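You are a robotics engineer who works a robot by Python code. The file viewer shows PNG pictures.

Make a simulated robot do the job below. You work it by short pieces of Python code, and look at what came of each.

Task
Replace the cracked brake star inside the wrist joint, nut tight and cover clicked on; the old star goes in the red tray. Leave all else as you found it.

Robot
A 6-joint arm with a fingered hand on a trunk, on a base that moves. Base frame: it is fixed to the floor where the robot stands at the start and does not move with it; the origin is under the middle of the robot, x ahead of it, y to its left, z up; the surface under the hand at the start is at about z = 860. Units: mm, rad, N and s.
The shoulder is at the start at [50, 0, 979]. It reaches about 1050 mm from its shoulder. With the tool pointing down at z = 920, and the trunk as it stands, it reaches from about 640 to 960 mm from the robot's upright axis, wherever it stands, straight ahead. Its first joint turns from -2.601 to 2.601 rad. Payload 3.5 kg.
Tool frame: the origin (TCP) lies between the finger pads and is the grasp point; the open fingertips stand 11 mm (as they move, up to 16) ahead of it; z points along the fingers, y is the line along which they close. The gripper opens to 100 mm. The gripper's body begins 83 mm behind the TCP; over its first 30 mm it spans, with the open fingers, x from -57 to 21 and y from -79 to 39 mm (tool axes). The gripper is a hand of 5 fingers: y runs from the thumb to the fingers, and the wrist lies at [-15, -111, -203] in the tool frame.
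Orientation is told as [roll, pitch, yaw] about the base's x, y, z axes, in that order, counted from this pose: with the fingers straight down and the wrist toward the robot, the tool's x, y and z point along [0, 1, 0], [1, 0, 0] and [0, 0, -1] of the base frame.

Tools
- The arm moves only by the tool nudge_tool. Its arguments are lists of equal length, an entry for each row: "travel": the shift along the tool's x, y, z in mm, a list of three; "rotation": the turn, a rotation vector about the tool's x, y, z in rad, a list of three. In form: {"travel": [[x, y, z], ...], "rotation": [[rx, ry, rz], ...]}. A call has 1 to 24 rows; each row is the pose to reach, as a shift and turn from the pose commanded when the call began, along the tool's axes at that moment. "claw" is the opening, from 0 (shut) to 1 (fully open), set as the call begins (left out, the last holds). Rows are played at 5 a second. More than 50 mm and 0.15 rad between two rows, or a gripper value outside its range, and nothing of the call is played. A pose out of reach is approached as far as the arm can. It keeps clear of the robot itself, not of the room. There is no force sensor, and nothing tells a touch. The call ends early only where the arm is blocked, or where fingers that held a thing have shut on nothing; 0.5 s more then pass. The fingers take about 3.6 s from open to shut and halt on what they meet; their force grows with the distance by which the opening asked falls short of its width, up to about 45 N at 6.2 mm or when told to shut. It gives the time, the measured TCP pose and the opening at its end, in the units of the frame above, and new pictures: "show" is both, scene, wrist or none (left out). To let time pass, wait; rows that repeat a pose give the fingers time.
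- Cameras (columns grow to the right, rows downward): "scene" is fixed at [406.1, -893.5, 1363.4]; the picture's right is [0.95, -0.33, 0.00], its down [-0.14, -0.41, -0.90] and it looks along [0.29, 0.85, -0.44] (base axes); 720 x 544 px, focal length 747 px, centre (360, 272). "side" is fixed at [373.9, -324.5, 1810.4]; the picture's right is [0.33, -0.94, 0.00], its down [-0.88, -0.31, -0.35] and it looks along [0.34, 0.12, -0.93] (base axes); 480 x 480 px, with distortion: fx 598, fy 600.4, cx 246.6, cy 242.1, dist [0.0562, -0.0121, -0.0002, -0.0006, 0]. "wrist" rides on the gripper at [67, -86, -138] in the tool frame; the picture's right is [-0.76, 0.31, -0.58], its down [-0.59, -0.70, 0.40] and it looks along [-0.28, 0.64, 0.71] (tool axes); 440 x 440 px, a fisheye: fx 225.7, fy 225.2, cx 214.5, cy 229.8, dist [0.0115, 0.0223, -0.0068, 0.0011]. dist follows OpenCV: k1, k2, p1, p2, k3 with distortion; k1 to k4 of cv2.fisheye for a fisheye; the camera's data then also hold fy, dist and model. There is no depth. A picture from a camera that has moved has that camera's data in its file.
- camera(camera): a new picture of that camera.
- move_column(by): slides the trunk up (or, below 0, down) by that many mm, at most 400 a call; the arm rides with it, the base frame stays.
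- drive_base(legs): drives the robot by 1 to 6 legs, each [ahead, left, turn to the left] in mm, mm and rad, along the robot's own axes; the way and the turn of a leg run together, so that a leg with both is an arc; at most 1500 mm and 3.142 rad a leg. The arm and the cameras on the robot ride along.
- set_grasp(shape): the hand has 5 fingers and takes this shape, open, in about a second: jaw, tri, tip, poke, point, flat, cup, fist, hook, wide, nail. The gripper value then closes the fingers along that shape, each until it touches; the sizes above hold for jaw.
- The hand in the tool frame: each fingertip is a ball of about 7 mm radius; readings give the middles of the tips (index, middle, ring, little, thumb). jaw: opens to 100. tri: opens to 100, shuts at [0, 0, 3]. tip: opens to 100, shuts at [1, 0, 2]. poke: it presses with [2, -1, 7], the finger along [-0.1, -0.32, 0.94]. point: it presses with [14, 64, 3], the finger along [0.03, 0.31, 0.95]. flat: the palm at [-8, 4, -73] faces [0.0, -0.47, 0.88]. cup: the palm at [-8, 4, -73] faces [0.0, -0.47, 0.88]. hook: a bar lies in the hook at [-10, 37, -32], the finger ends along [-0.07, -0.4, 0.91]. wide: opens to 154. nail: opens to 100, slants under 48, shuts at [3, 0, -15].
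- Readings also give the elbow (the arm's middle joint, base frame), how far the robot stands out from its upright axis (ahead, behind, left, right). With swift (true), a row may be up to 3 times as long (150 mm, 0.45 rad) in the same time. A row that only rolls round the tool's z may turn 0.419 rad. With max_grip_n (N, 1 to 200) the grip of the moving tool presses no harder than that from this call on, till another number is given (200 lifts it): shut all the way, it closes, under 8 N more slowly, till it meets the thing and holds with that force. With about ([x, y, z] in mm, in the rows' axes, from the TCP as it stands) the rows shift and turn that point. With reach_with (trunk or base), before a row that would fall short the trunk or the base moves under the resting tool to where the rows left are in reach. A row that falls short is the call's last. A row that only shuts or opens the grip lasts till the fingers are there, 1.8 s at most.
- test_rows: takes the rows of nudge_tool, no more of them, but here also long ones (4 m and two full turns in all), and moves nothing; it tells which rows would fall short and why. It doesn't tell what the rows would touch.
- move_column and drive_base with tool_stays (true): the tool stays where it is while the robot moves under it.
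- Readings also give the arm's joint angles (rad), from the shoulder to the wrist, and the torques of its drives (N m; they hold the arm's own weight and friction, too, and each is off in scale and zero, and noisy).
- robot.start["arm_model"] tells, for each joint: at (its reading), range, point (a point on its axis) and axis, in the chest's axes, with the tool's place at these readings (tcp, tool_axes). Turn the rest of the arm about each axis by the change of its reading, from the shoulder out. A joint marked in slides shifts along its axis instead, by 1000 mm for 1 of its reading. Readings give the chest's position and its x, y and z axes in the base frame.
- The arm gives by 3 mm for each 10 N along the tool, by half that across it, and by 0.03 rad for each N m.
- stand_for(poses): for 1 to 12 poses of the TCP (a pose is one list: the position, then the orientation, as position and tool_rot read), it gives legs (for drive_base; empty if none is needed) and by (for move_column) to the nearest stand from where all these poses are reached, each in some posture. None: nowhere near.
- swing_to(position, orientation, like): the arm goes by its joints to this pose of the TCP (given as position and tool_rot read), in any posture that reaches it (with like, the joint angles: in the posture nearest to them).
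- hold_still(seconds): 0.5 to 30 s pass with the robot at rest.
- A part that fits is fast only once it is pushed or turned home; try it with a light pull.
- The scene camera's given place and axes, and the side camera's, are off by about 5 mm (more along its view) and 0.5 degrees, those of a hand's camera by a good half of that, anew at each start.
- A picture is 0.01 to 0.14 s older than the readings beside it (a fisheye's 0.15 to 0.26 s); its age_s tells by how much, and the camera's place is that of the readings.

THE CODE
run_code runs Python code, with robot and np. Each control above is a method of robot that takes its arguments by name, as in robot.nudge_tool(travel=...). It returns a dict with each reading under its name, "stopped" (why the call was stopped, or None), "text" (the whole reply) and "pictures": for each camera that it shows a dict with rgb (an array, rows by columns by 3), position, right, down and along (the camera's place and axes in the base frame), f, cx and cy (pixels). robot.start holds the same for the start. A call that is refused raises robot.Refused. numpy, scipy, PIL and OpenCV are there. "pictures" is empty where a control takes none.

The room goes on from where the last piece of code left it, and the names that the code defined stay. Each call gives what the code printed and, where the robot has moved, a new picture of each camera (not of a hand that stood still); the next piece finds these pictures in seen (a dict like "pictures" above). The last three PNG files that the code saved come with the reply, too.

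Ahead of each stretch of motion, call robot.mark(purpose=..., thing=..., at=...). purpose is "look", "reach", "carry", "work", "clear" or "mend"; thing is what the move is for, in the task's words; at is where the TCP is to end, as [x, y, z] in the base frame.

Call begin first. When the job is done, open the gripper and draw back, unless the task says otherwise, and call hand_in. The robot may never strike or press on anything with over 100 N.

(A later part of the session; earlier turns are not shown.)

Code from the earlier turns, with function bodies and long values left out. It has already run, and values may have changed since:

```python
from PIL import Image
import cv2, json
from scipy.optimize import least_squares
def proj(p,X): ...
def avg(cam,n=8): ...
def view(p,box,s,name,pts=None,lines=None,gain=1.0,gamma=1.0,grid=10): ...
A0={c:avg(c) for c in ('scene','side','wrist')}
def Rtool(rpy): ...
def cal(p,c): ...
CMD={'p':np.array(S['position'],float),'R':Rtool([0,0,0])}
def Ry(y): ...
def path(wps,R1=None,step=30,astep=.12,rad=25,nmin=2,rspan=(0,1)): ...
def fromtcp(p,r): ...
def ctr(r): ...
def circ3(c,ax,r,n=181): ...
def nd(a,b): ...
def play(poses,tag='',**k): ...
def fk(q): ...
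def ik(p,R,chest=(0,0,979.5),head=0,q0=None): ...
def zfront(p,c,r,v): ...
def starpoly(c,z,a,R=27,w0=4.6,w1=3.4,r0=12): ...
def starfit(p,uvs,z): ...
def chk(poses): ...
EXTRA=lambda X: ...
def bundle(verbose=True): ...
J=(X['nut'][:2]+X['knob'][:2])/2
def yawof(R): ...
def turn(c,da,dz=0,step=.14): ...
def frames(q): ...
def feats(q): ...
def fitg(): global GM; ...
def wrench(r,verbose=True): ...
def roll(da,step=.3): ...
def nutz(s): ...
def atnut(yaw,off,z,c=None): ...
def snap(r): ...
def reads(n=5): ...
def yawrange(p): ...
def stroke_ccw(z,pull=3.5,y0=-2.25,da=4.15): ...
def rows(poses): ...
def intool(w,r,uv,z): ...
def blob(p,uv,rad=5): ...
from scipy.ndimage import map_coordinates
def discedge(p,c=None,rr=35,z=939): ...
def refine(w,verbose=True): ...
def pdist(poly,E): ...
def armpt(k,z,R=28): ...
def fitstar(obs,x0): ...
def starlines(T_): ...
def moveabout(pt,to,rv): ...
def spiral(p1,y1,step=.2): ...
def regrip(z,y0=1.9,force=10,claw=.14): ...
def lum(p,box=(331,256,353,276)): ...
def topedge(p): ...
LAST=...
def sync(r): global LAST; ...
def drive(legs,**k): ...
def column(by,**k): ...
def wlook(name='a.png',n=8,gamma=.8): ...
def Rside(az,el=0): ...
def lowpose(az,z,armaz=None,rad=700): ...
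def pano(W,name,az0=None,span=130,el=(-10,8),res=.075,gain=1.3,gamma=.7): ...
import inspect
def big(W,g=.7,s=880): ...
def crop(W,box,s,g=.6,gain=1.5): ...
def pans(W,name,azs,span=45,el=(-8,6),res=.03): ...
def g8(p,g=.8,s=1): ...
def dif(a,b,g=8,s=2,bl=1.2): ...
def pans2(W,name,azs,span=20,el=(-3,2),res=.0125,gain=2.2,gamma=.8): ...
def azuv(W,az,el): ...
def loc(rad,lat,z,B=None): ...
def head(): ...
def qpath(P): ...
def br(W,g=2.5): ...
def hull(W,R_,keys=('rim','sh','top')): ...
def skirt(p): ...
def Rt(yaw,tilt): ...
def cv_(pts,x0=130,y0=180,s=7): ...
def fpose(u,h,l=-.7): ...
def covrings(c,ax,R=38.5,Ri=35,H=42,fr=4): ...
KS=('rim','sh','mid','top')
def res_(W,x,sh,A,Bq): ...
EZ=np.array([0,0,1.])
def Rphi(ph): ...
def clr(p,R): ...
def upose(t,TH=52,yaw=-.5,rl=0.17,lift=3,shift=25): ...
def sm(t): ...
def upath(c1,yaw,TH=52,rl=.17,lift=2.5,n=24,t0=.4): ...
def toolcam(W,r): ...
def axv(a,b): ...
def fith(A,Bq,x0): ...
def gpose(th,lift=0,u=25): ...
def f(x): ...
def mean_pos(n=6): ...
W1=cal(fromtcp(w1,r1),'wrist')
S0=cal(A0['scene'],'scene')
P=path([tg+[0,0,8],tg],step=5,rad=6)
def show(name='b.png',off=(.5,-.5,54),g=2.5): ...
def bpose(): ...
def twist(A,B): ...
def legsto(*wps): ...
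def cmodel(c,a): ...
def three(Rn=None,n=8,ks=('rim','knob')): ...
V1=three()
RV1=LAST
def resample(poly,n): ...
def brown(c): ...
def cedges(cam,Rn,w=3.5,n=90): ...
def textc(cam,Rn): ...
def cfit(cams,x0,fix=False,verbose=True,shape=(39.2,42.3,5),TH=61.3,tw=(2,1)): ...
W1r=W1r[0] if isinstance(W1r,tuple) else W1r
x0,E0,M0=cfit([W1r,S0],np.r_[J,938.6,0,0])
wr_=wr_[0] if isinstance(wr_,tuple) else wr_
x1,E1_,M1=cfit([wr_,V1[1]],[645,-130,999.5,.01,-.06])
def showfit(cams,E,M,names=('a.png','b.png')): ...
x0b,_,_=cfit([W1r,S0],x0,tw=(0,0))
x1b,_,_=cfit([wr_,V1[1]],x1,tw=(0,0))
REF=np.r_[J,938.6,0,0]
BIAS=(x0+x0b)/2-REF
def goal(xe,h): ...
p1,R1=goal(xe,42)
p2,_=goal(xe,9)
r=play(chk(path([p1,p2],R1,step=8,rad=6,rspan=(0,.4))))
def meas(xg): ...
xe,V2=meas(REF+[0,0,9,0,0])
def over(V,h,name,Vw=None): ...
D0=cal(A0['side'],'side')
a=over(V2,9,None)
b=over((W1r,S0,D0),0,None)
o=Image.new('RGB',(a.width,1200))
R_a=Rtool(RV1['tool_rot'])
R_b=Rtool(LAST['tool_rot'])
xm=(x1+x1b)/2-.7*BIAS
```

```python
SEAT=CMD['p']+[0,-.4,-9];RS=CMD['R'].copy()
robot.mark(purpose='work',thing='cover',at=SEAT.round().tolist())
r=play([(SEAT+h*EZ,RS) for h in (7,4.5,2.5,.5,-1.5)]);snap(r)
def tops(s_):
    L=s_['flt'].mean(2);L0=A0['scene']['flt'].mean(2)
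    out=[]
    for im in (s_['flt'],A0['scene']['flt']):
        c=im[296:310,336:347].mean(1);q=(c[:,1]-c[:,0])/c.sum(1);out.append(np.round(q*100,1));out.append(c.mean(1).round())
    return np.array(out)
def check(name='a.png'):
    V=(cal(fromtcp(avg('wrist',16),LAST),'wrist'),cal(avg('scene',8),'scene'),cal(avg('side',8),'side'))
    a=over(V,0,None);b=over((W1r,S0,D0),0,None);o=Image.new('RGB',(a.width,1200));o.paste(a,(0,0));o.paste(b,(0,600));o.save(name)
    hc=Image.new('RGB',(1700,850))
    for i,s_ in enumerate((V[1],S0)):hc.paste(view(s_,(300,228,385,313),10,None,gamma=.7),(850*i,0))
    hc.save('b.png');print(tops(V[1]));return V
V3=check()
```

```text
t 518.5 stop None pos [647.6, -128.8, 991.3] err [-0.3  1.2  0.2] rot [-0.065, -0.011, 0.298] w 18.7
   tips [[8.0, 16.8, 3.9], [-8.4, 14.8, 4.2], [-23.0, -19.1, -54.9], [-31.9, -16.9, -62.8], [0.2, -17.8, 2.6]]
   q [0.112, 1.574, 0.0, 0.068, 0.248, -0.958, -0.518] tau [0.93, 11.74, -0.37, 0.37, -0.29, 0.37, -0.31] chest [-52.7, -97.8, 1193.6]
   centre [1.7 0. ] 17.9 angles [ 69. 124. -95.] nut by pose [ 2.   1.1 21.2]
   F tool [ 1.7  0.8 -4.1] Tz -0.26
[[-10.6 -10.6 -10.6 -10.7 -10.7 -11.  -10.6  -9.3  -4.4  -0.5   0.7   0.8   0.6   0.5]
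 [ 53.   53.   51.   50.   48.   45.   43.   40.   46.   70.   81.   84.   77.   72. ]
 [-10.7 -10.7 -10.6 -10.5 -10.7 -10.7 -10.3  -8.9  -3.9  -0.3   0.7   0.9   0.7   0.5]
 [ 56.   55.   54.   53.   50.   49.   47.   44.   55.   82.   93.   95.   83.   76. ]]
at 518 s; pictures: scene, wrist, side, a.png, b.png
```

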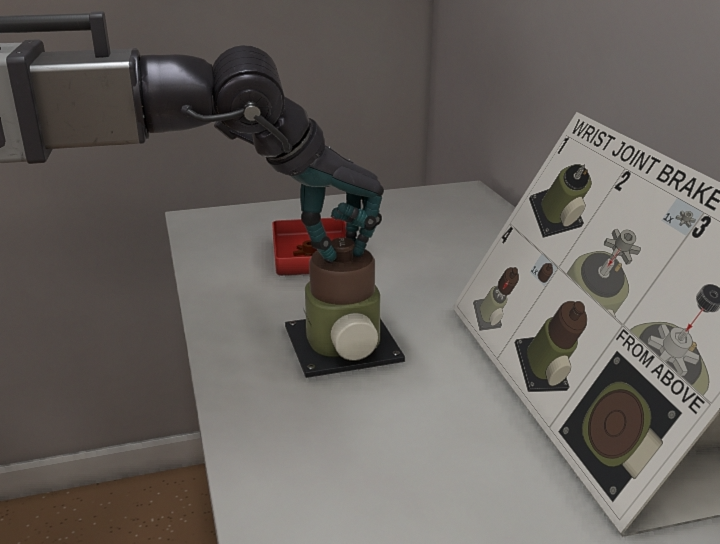

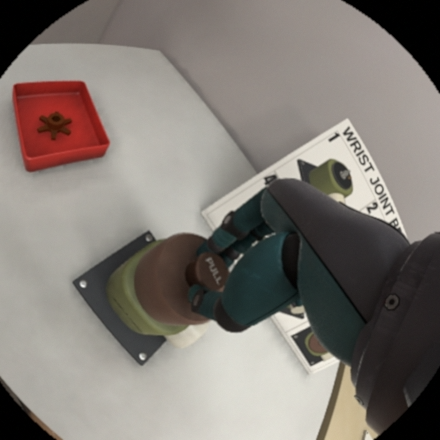

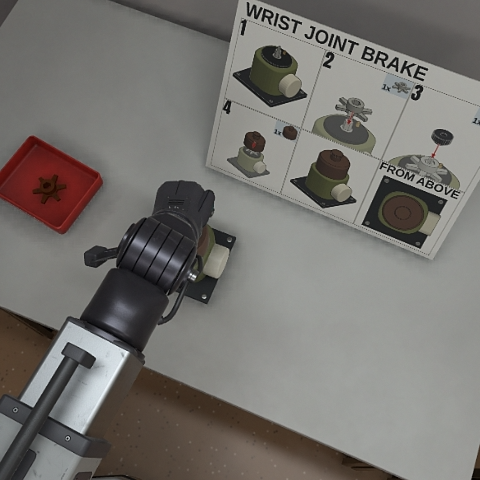

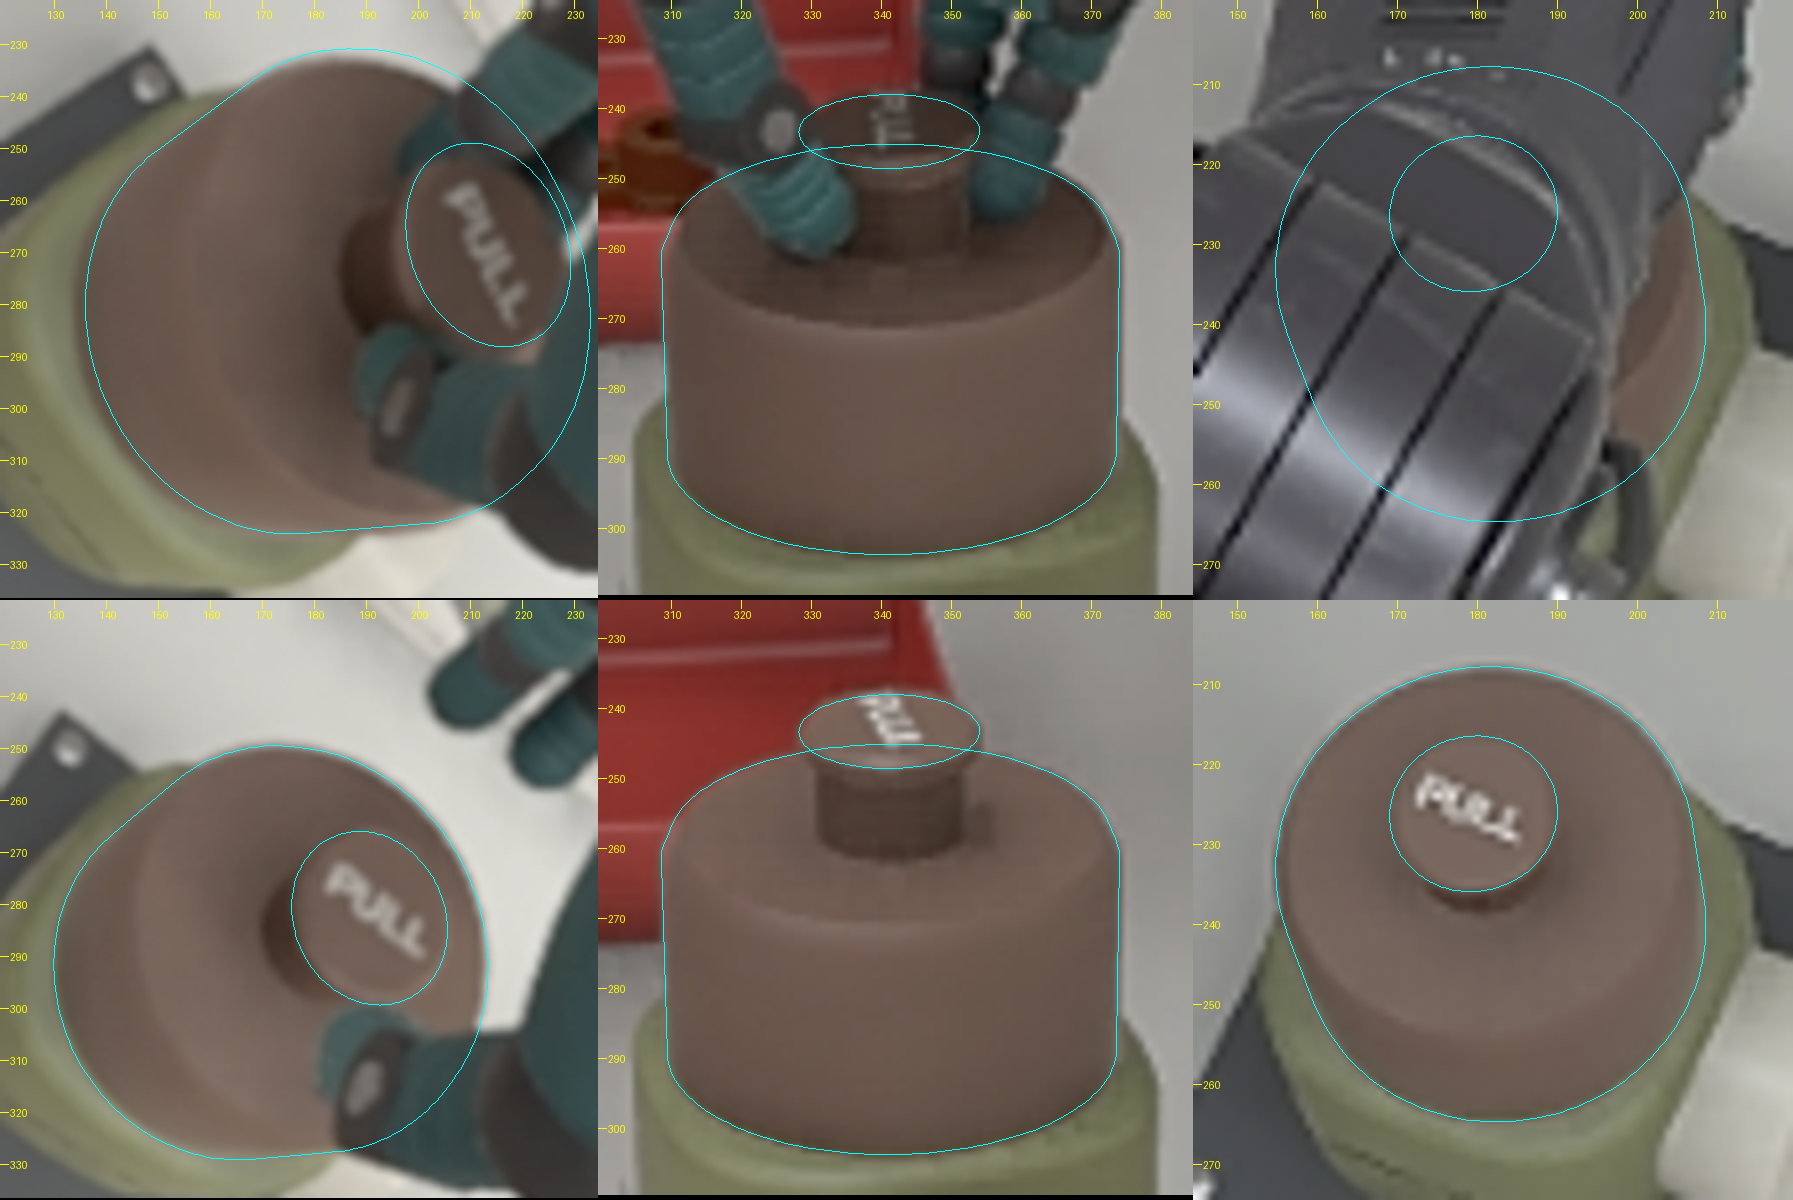

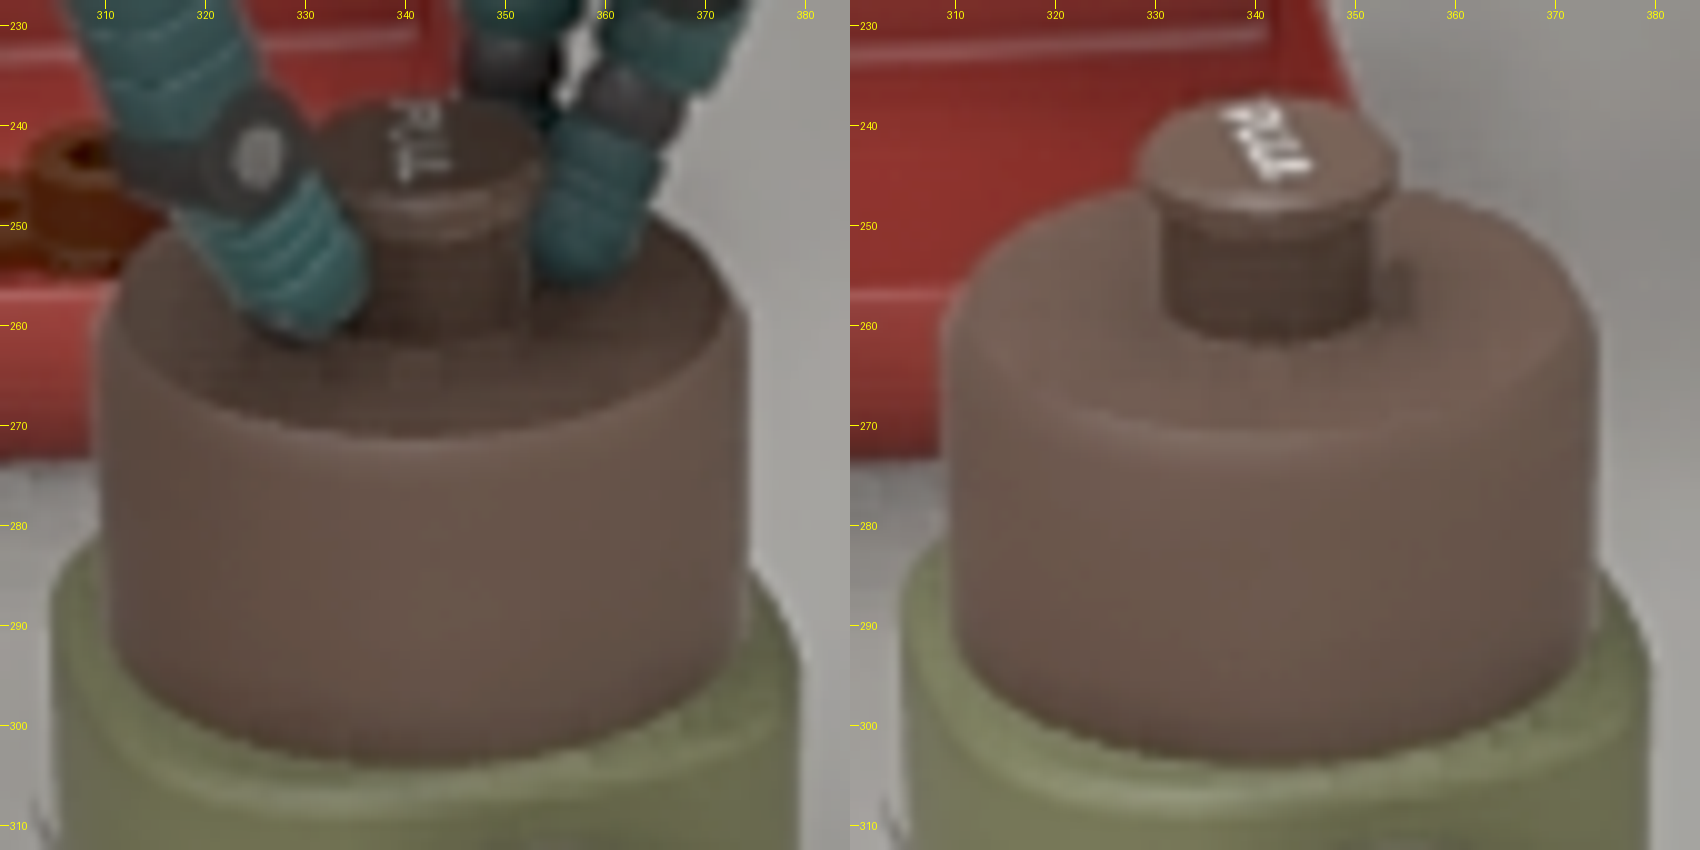

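```python
r=play([(SEAT+h*EZ,RS) for h in (-3.5,-5.5,-7)]);snap(r);V4=check('c.png')
r=play([(SEAT+h*EZ,RS) for h in (-4,-1,1,1.8)]);snap(r);V5=check()
```

```text
t 519.2 stop None pos [648.9, -128.8, 992.2] err [1.  1.2 6.6] rot [-0.064, -0.007, 0.297] w 20.6
   tips [[7.9, 18.3, 3.7], [-9.3, 15.2, 4.0], [-23.0, -19.1, -54.9], [-31.9, -16.9, -62.8], [0.1, -18.2, 1.9]]
   q [0.11, 1.573, 0.0, 0.068, 0.244, -0.958, -0.515] tau [0.74, 5.91, -0.03, -0.85, -0.84, -0.41, -0.21] chest [-53.3, -98.0, 1193.9]
   centre [2.2 0.4] 18.7 angles [ 72. 128. -97.] nut by pose [ 2.4 -0.  22.1]
   F tool [  0.9   1.6 -12.7] Tz 0.06
[[-10.8 -10.8 -10.7 -10.6 -10.8 -10.9 -10.4  -9.1  -4.3  -0.5   0.6   0.7   0.6   0.5]
 [ 53.   52.   51.   50.   48.   45.   44.   41.   49.   71.   82.   84.   77.   72. ]
 [-10.7 -10.7 -10.6 -10.5 -10.7 -10.7 -10.3  -8.9  -3.9  -0.3   0.7   0.9   0.7   0.5]
 [ 56.   55.   54.   53.   50.   49.   47.   44.   55.   82.   93.   95.   83.   76. ]]
 t 520.1 stop None pos [649.9, -128.7, 991.6] err [ 2.   1.3 -2.8] rot [-0.064, -0.007, 0.297] w 20.4
   tips [[8.8, 17.4, 3.6], [-9.3, 15.2, 4.0], [-23.0, -19.1, -54.9], [-31.9, -16.9, -62.8], [-1.1, -18.2, 2.0]]
   q [0.11, 1.574, 0.0, 0.068, 0.246, -0.96, -0.515] tau [1.5, 17.42, -0.62, 0.91, 0.0, 1.4, -0.17] chest [-51.9, -98.3, 1192.9]
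   centre [1.7 0.2] 18.6 angles [ 68. 126. -99.] nut by pose [ 2.6 -1.  21.5]
   F tool [3.1 0.4 4.4] Tz -0.12
[[-10.9 -10.8 -10.9 -10.8 -10.8 -10.9 -10.5  -9.2  -4.4  -0.5   0.6   0.7   0.6   0.5]
 [ 53.   52.   51.   50.   48.   46.   45.   42.   49.   70.   81.   84.   77.   72. ]
 [-10.7 -10.7 -10.6 -10.5 -10.7 -10.7 -10.3  -8.9  -3.9  -0.3   0.7   0.9   0.7   0.5]
 [ 56.   55.   54.   53.   50.   49.   47.   44.   55.   82.   93.   95.   83.   76. ]]
at 520 s; pictures: scene, wrist, side, c.png, a.png, b.png
```

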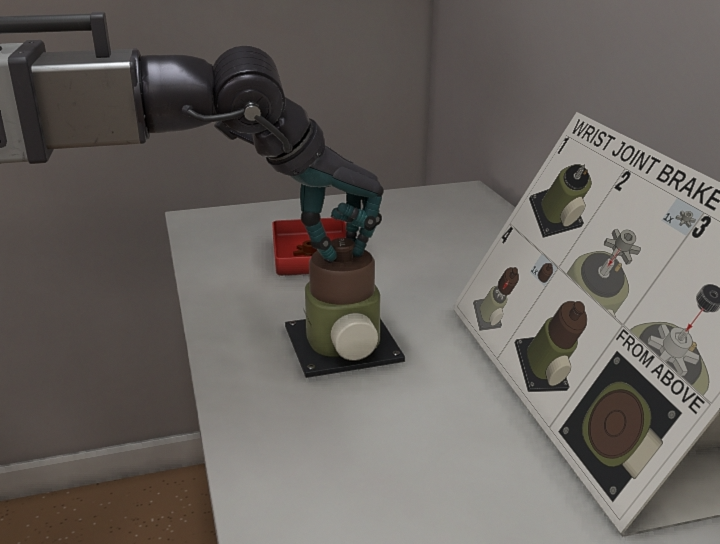

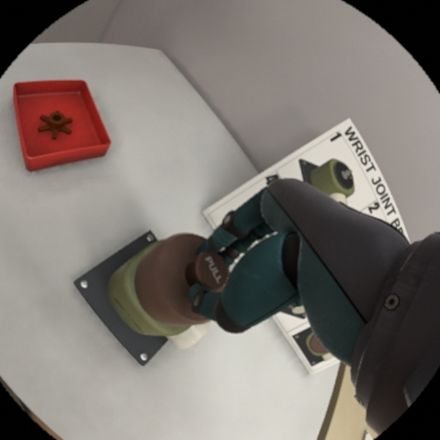

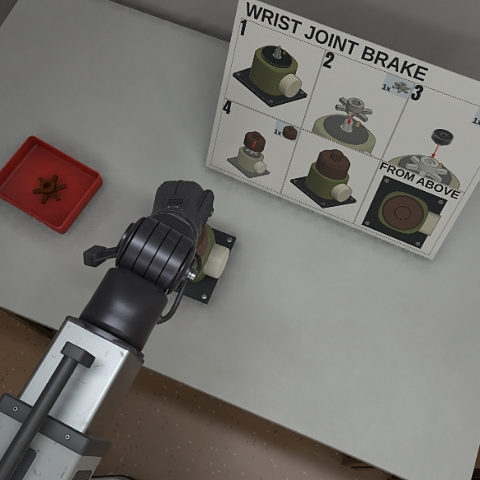

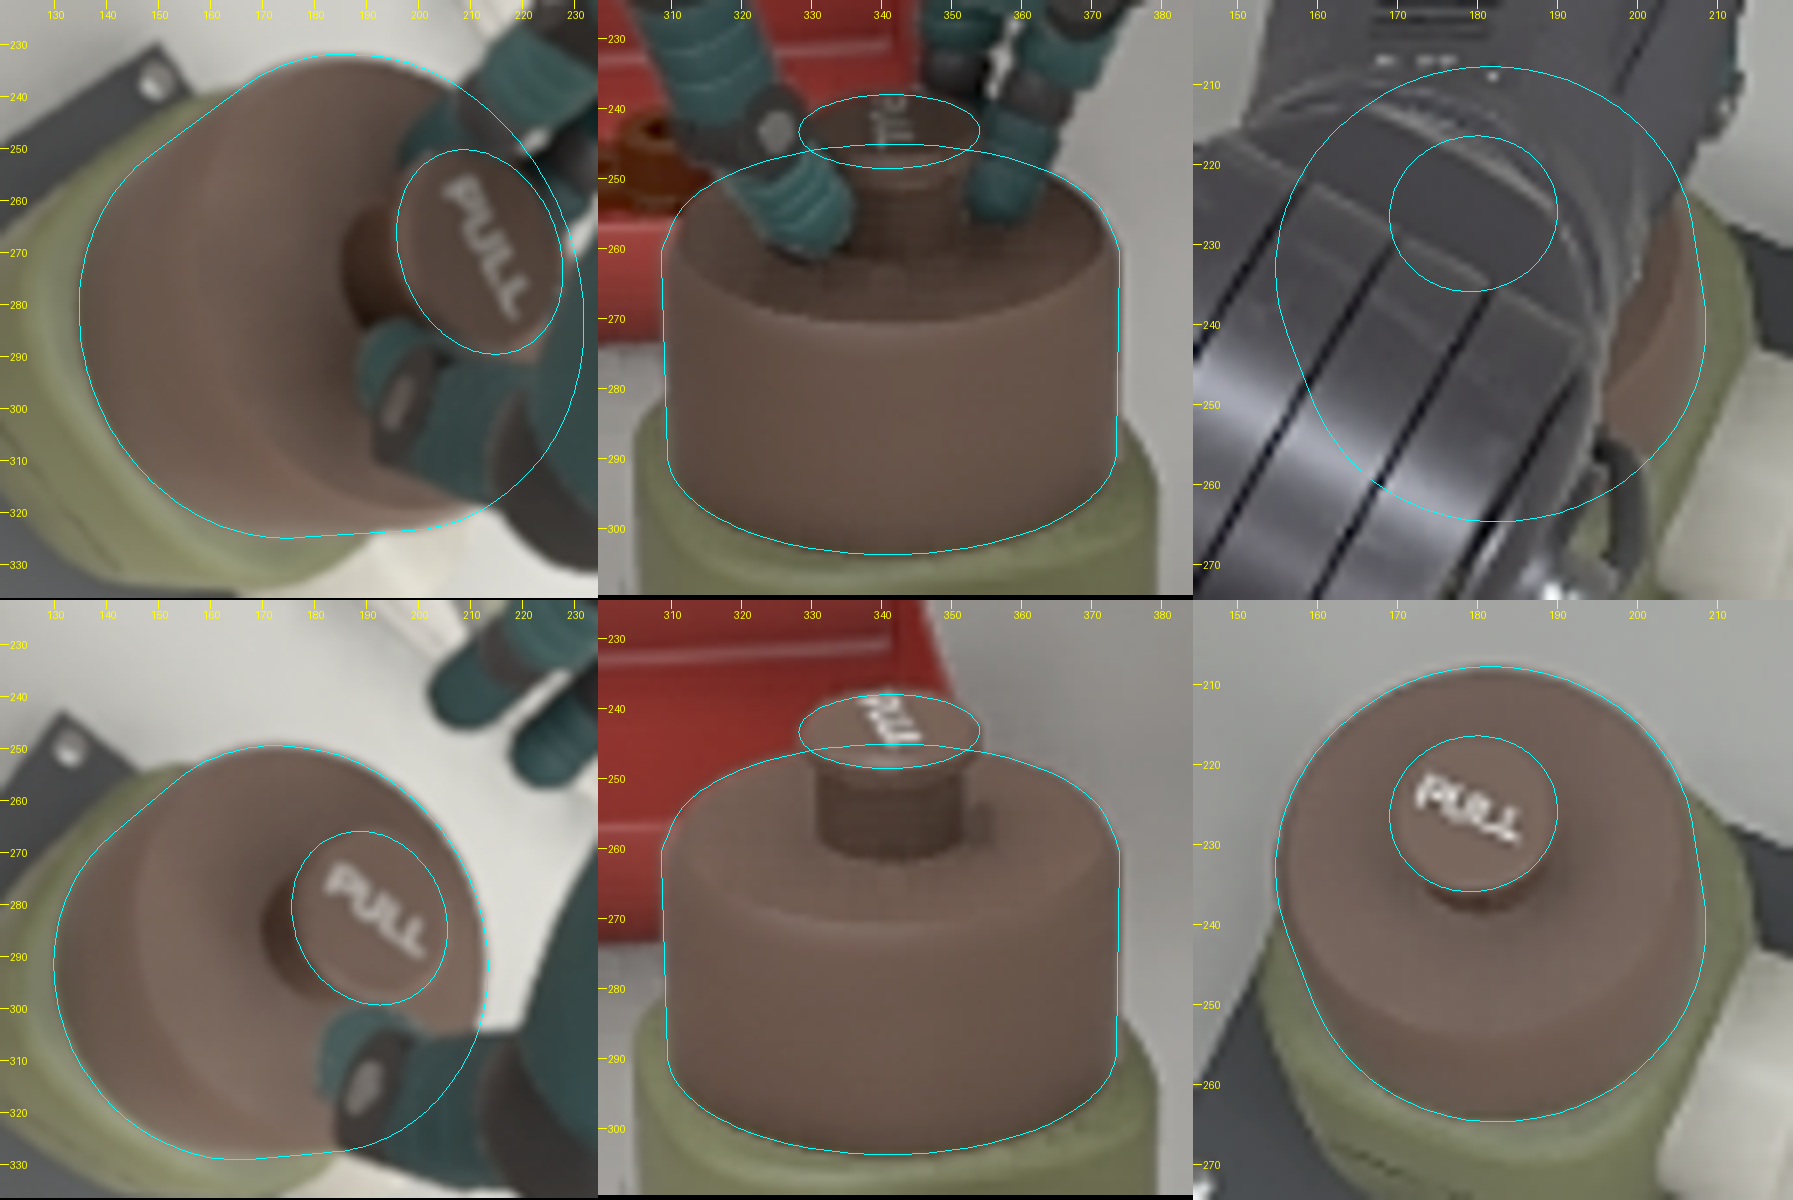

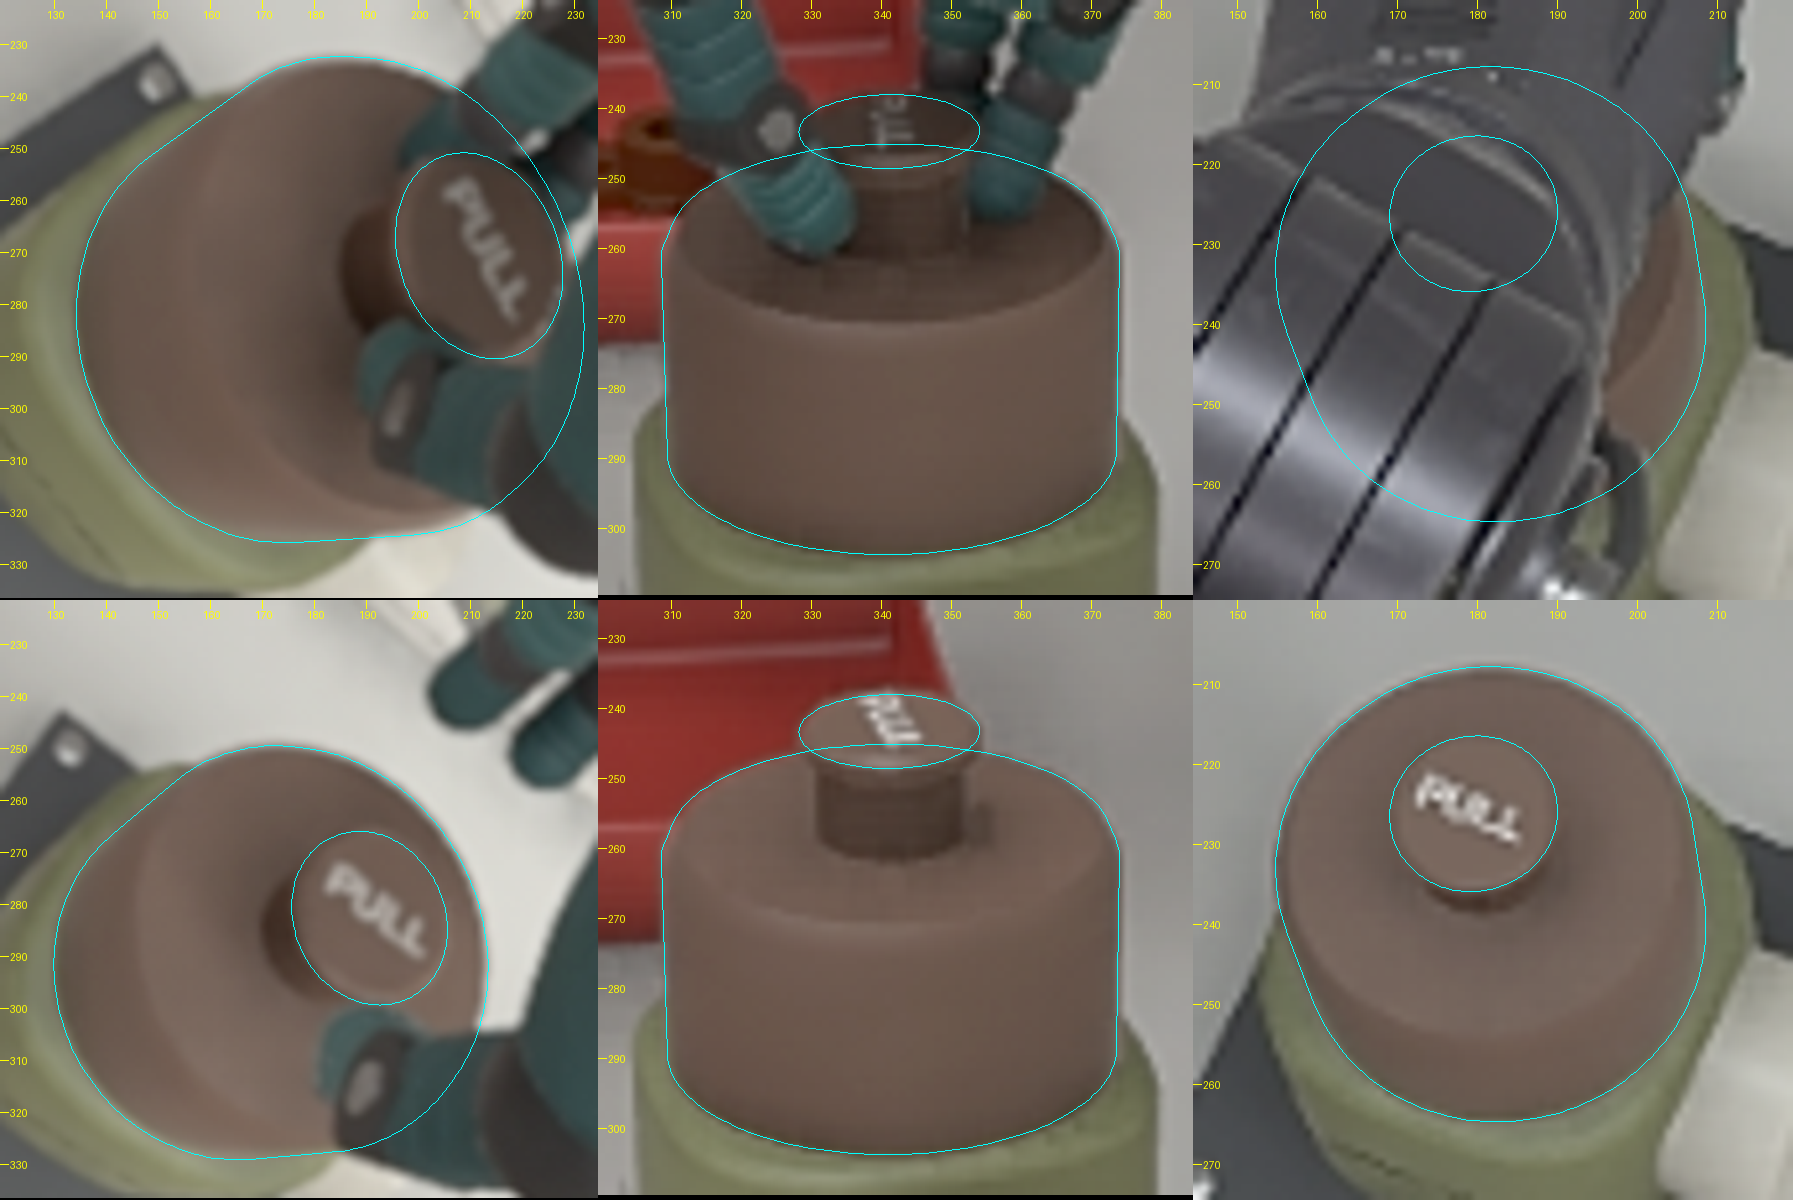

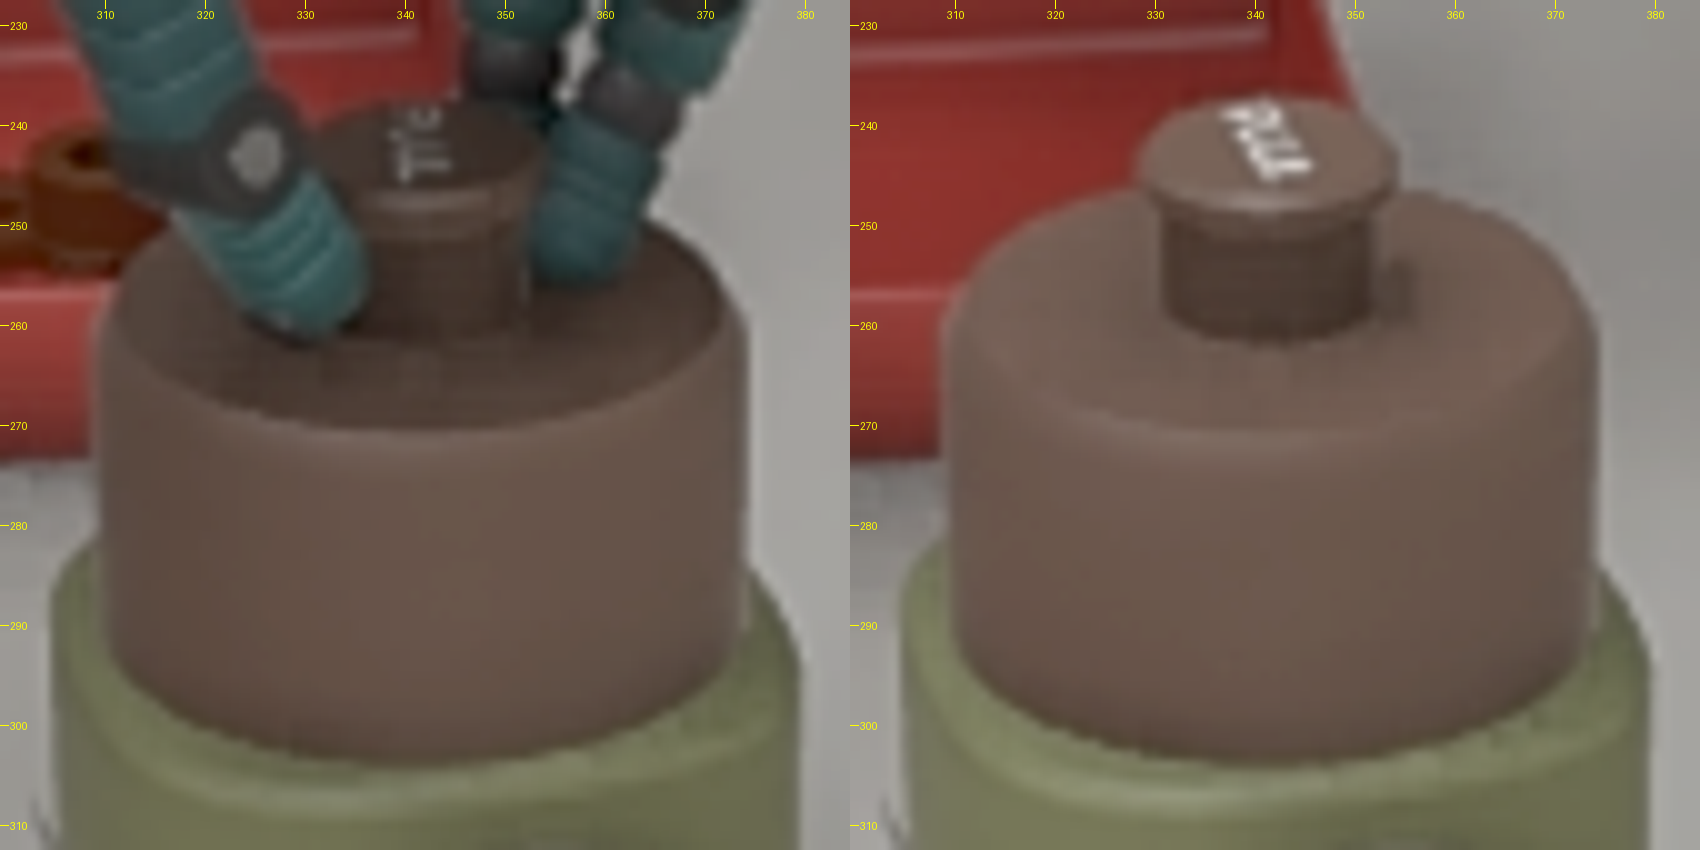

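```python
END=np.array([600,-170,1130.])
robot.mark(purpose='clear',thing='cover',at=END.tolist())
r=play([(SEAT+[0,.6,.2],RS)]*3,claw=.46);wrench(r)
assert r['grip_width']>40
P=path([SEAT+[0,0,60],END],Ry(.3),step=28,rad=25,rspan=(.3,1))
try:chk(P)
except Exception as e:
    print(e);END=np.array([625,-170,1130.]);robot.mark(purpose='clear',thing='cover',at=END.tolist());P=chk(path([SEAT+[0,0,60],END],Ry(.3),step=28,rad=25,rspan=(.3,1)))
r=play(P,claw=1)
V6=check()
o=Image.new('RGB',(1440,544));o.paste(g8(V6[1]),(0,0));o.paste(g8(A0['scene']),(720,0));o.save('c.png')
```

```text
t 521.2 stop None pos [649.5, -128.8, 992.1] err [ 1.6  0.6 -0.7] rot [-0.064, -0.009, 0.296] w 35.0
   tips [[8.4, 25.7, 3.5], [-8.6, 25.2, 4.4], [-23.3, -19.1, -50.4], [-32.3, -17.9, -59.6], [0.3, -26.9, 2.9]]
   q [0.11, 1.574, 0.0, 0.068, 0.246, -0.956, -0.515] tau [-0.62, 13.96, -0.38, -0.5, 0.26, 0.68, -0.19] chest [-52.4, -98.6, 1193.1]
res [-0.09 -0.44 -0.69  0.02 -0.13 -0.15] ext force/torque on hand [ 0.53 -0.06  0.3  -0.02  0.05 -0.19]
Traceback (most recent call last):
  File "code124", line 4, in <module>
    assert r['grip_width']>40
           ^^^^^^^^^^^^^^^^^^
AssertionError
at 521 s; pictures: scene, wrist, side
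```

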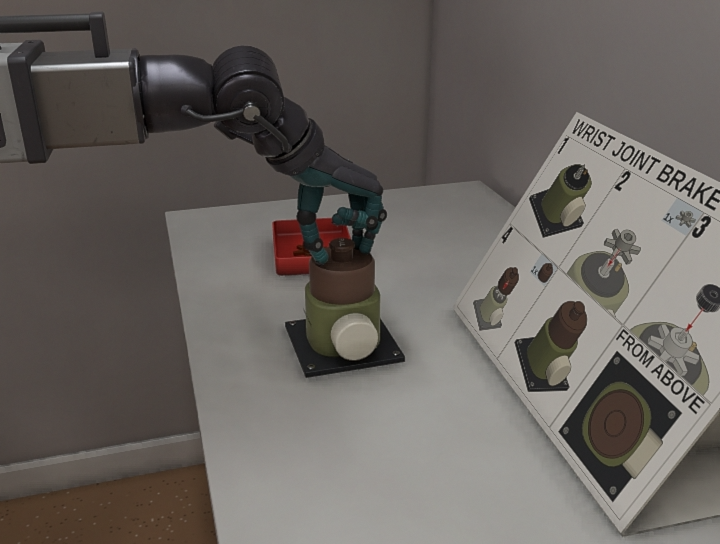

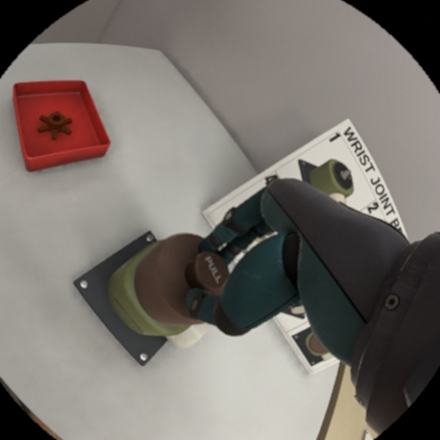

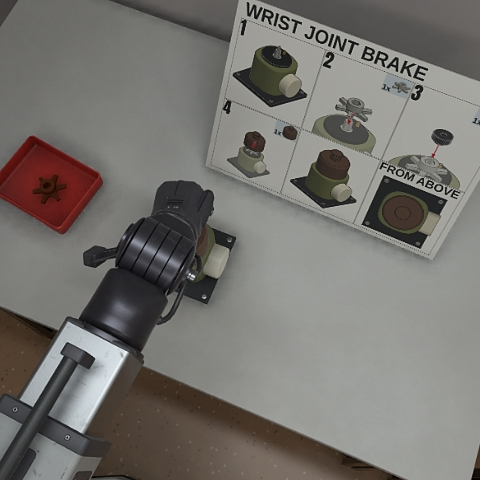

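```python
END=np.array([615,-240,1140.])
robot.mark(purpose='clear',thing='cover',at=END.tolist())
r=play(chk(path([SEAT+[0,0,70],END],Ry(.3),step=22,rad=30,rspan=(.3,1))),claw=1)
V6=check()
o=Image.new('RGB',(1440,1024));o.paste(g8(V6[1]),(0,0));o.paste(g8(A0['scene']),(720,0));o.paste(g8(V6[2]),(0,544));o.paste(g8(A0['side']),(720,544));o.save('c.png')
```

```text
t 524.5 stop None pos [616.7, -240.8, 1141.0] err [ 1.7 -0.8  1. ] rot [-0.004, 0.002, 0.298] w 99.3
   tips [[7.2, 54.6, -0.2], [-8.2, 57.6, 4.3], [-24.0, -17.4, -41.4], [-32.5, -16.1, -48.5], [0.3, -57.4, 3.8]]
   q [0.337, 1.838, 0.0, 0.089, 0.379, -1.312, -0.644] tau [-0.83, 14.22, -0.03, 6.91, 0.23, 0.55, -0.03] chest [-52.4, -98.8, 1193.1]
[[-10.8 -10.7 -10.7 -10.7 -10.9 -11.1 -10.6  -9.1  -4.   -0.5   0.6   0.7   0.6   0.4]
 [ 50.   49.   48.   47.   45.   43.   42.   39.   48.   69.   80.   83.   74.   67. ]
 [-10.7 -10.7 -10.6 -10.5 -10.7 -10.7 -10.3  -8.9  -3.9  -0.3   0.7   0.9   0.7   0.5]
 [ 56.   55.   54.   53.   50.   49.   47.   44.   55.   82.   93.   95.   83.   76. ]]
at 524 s; pictures: scene, wrist, side, a.png, b.png, c.png
```

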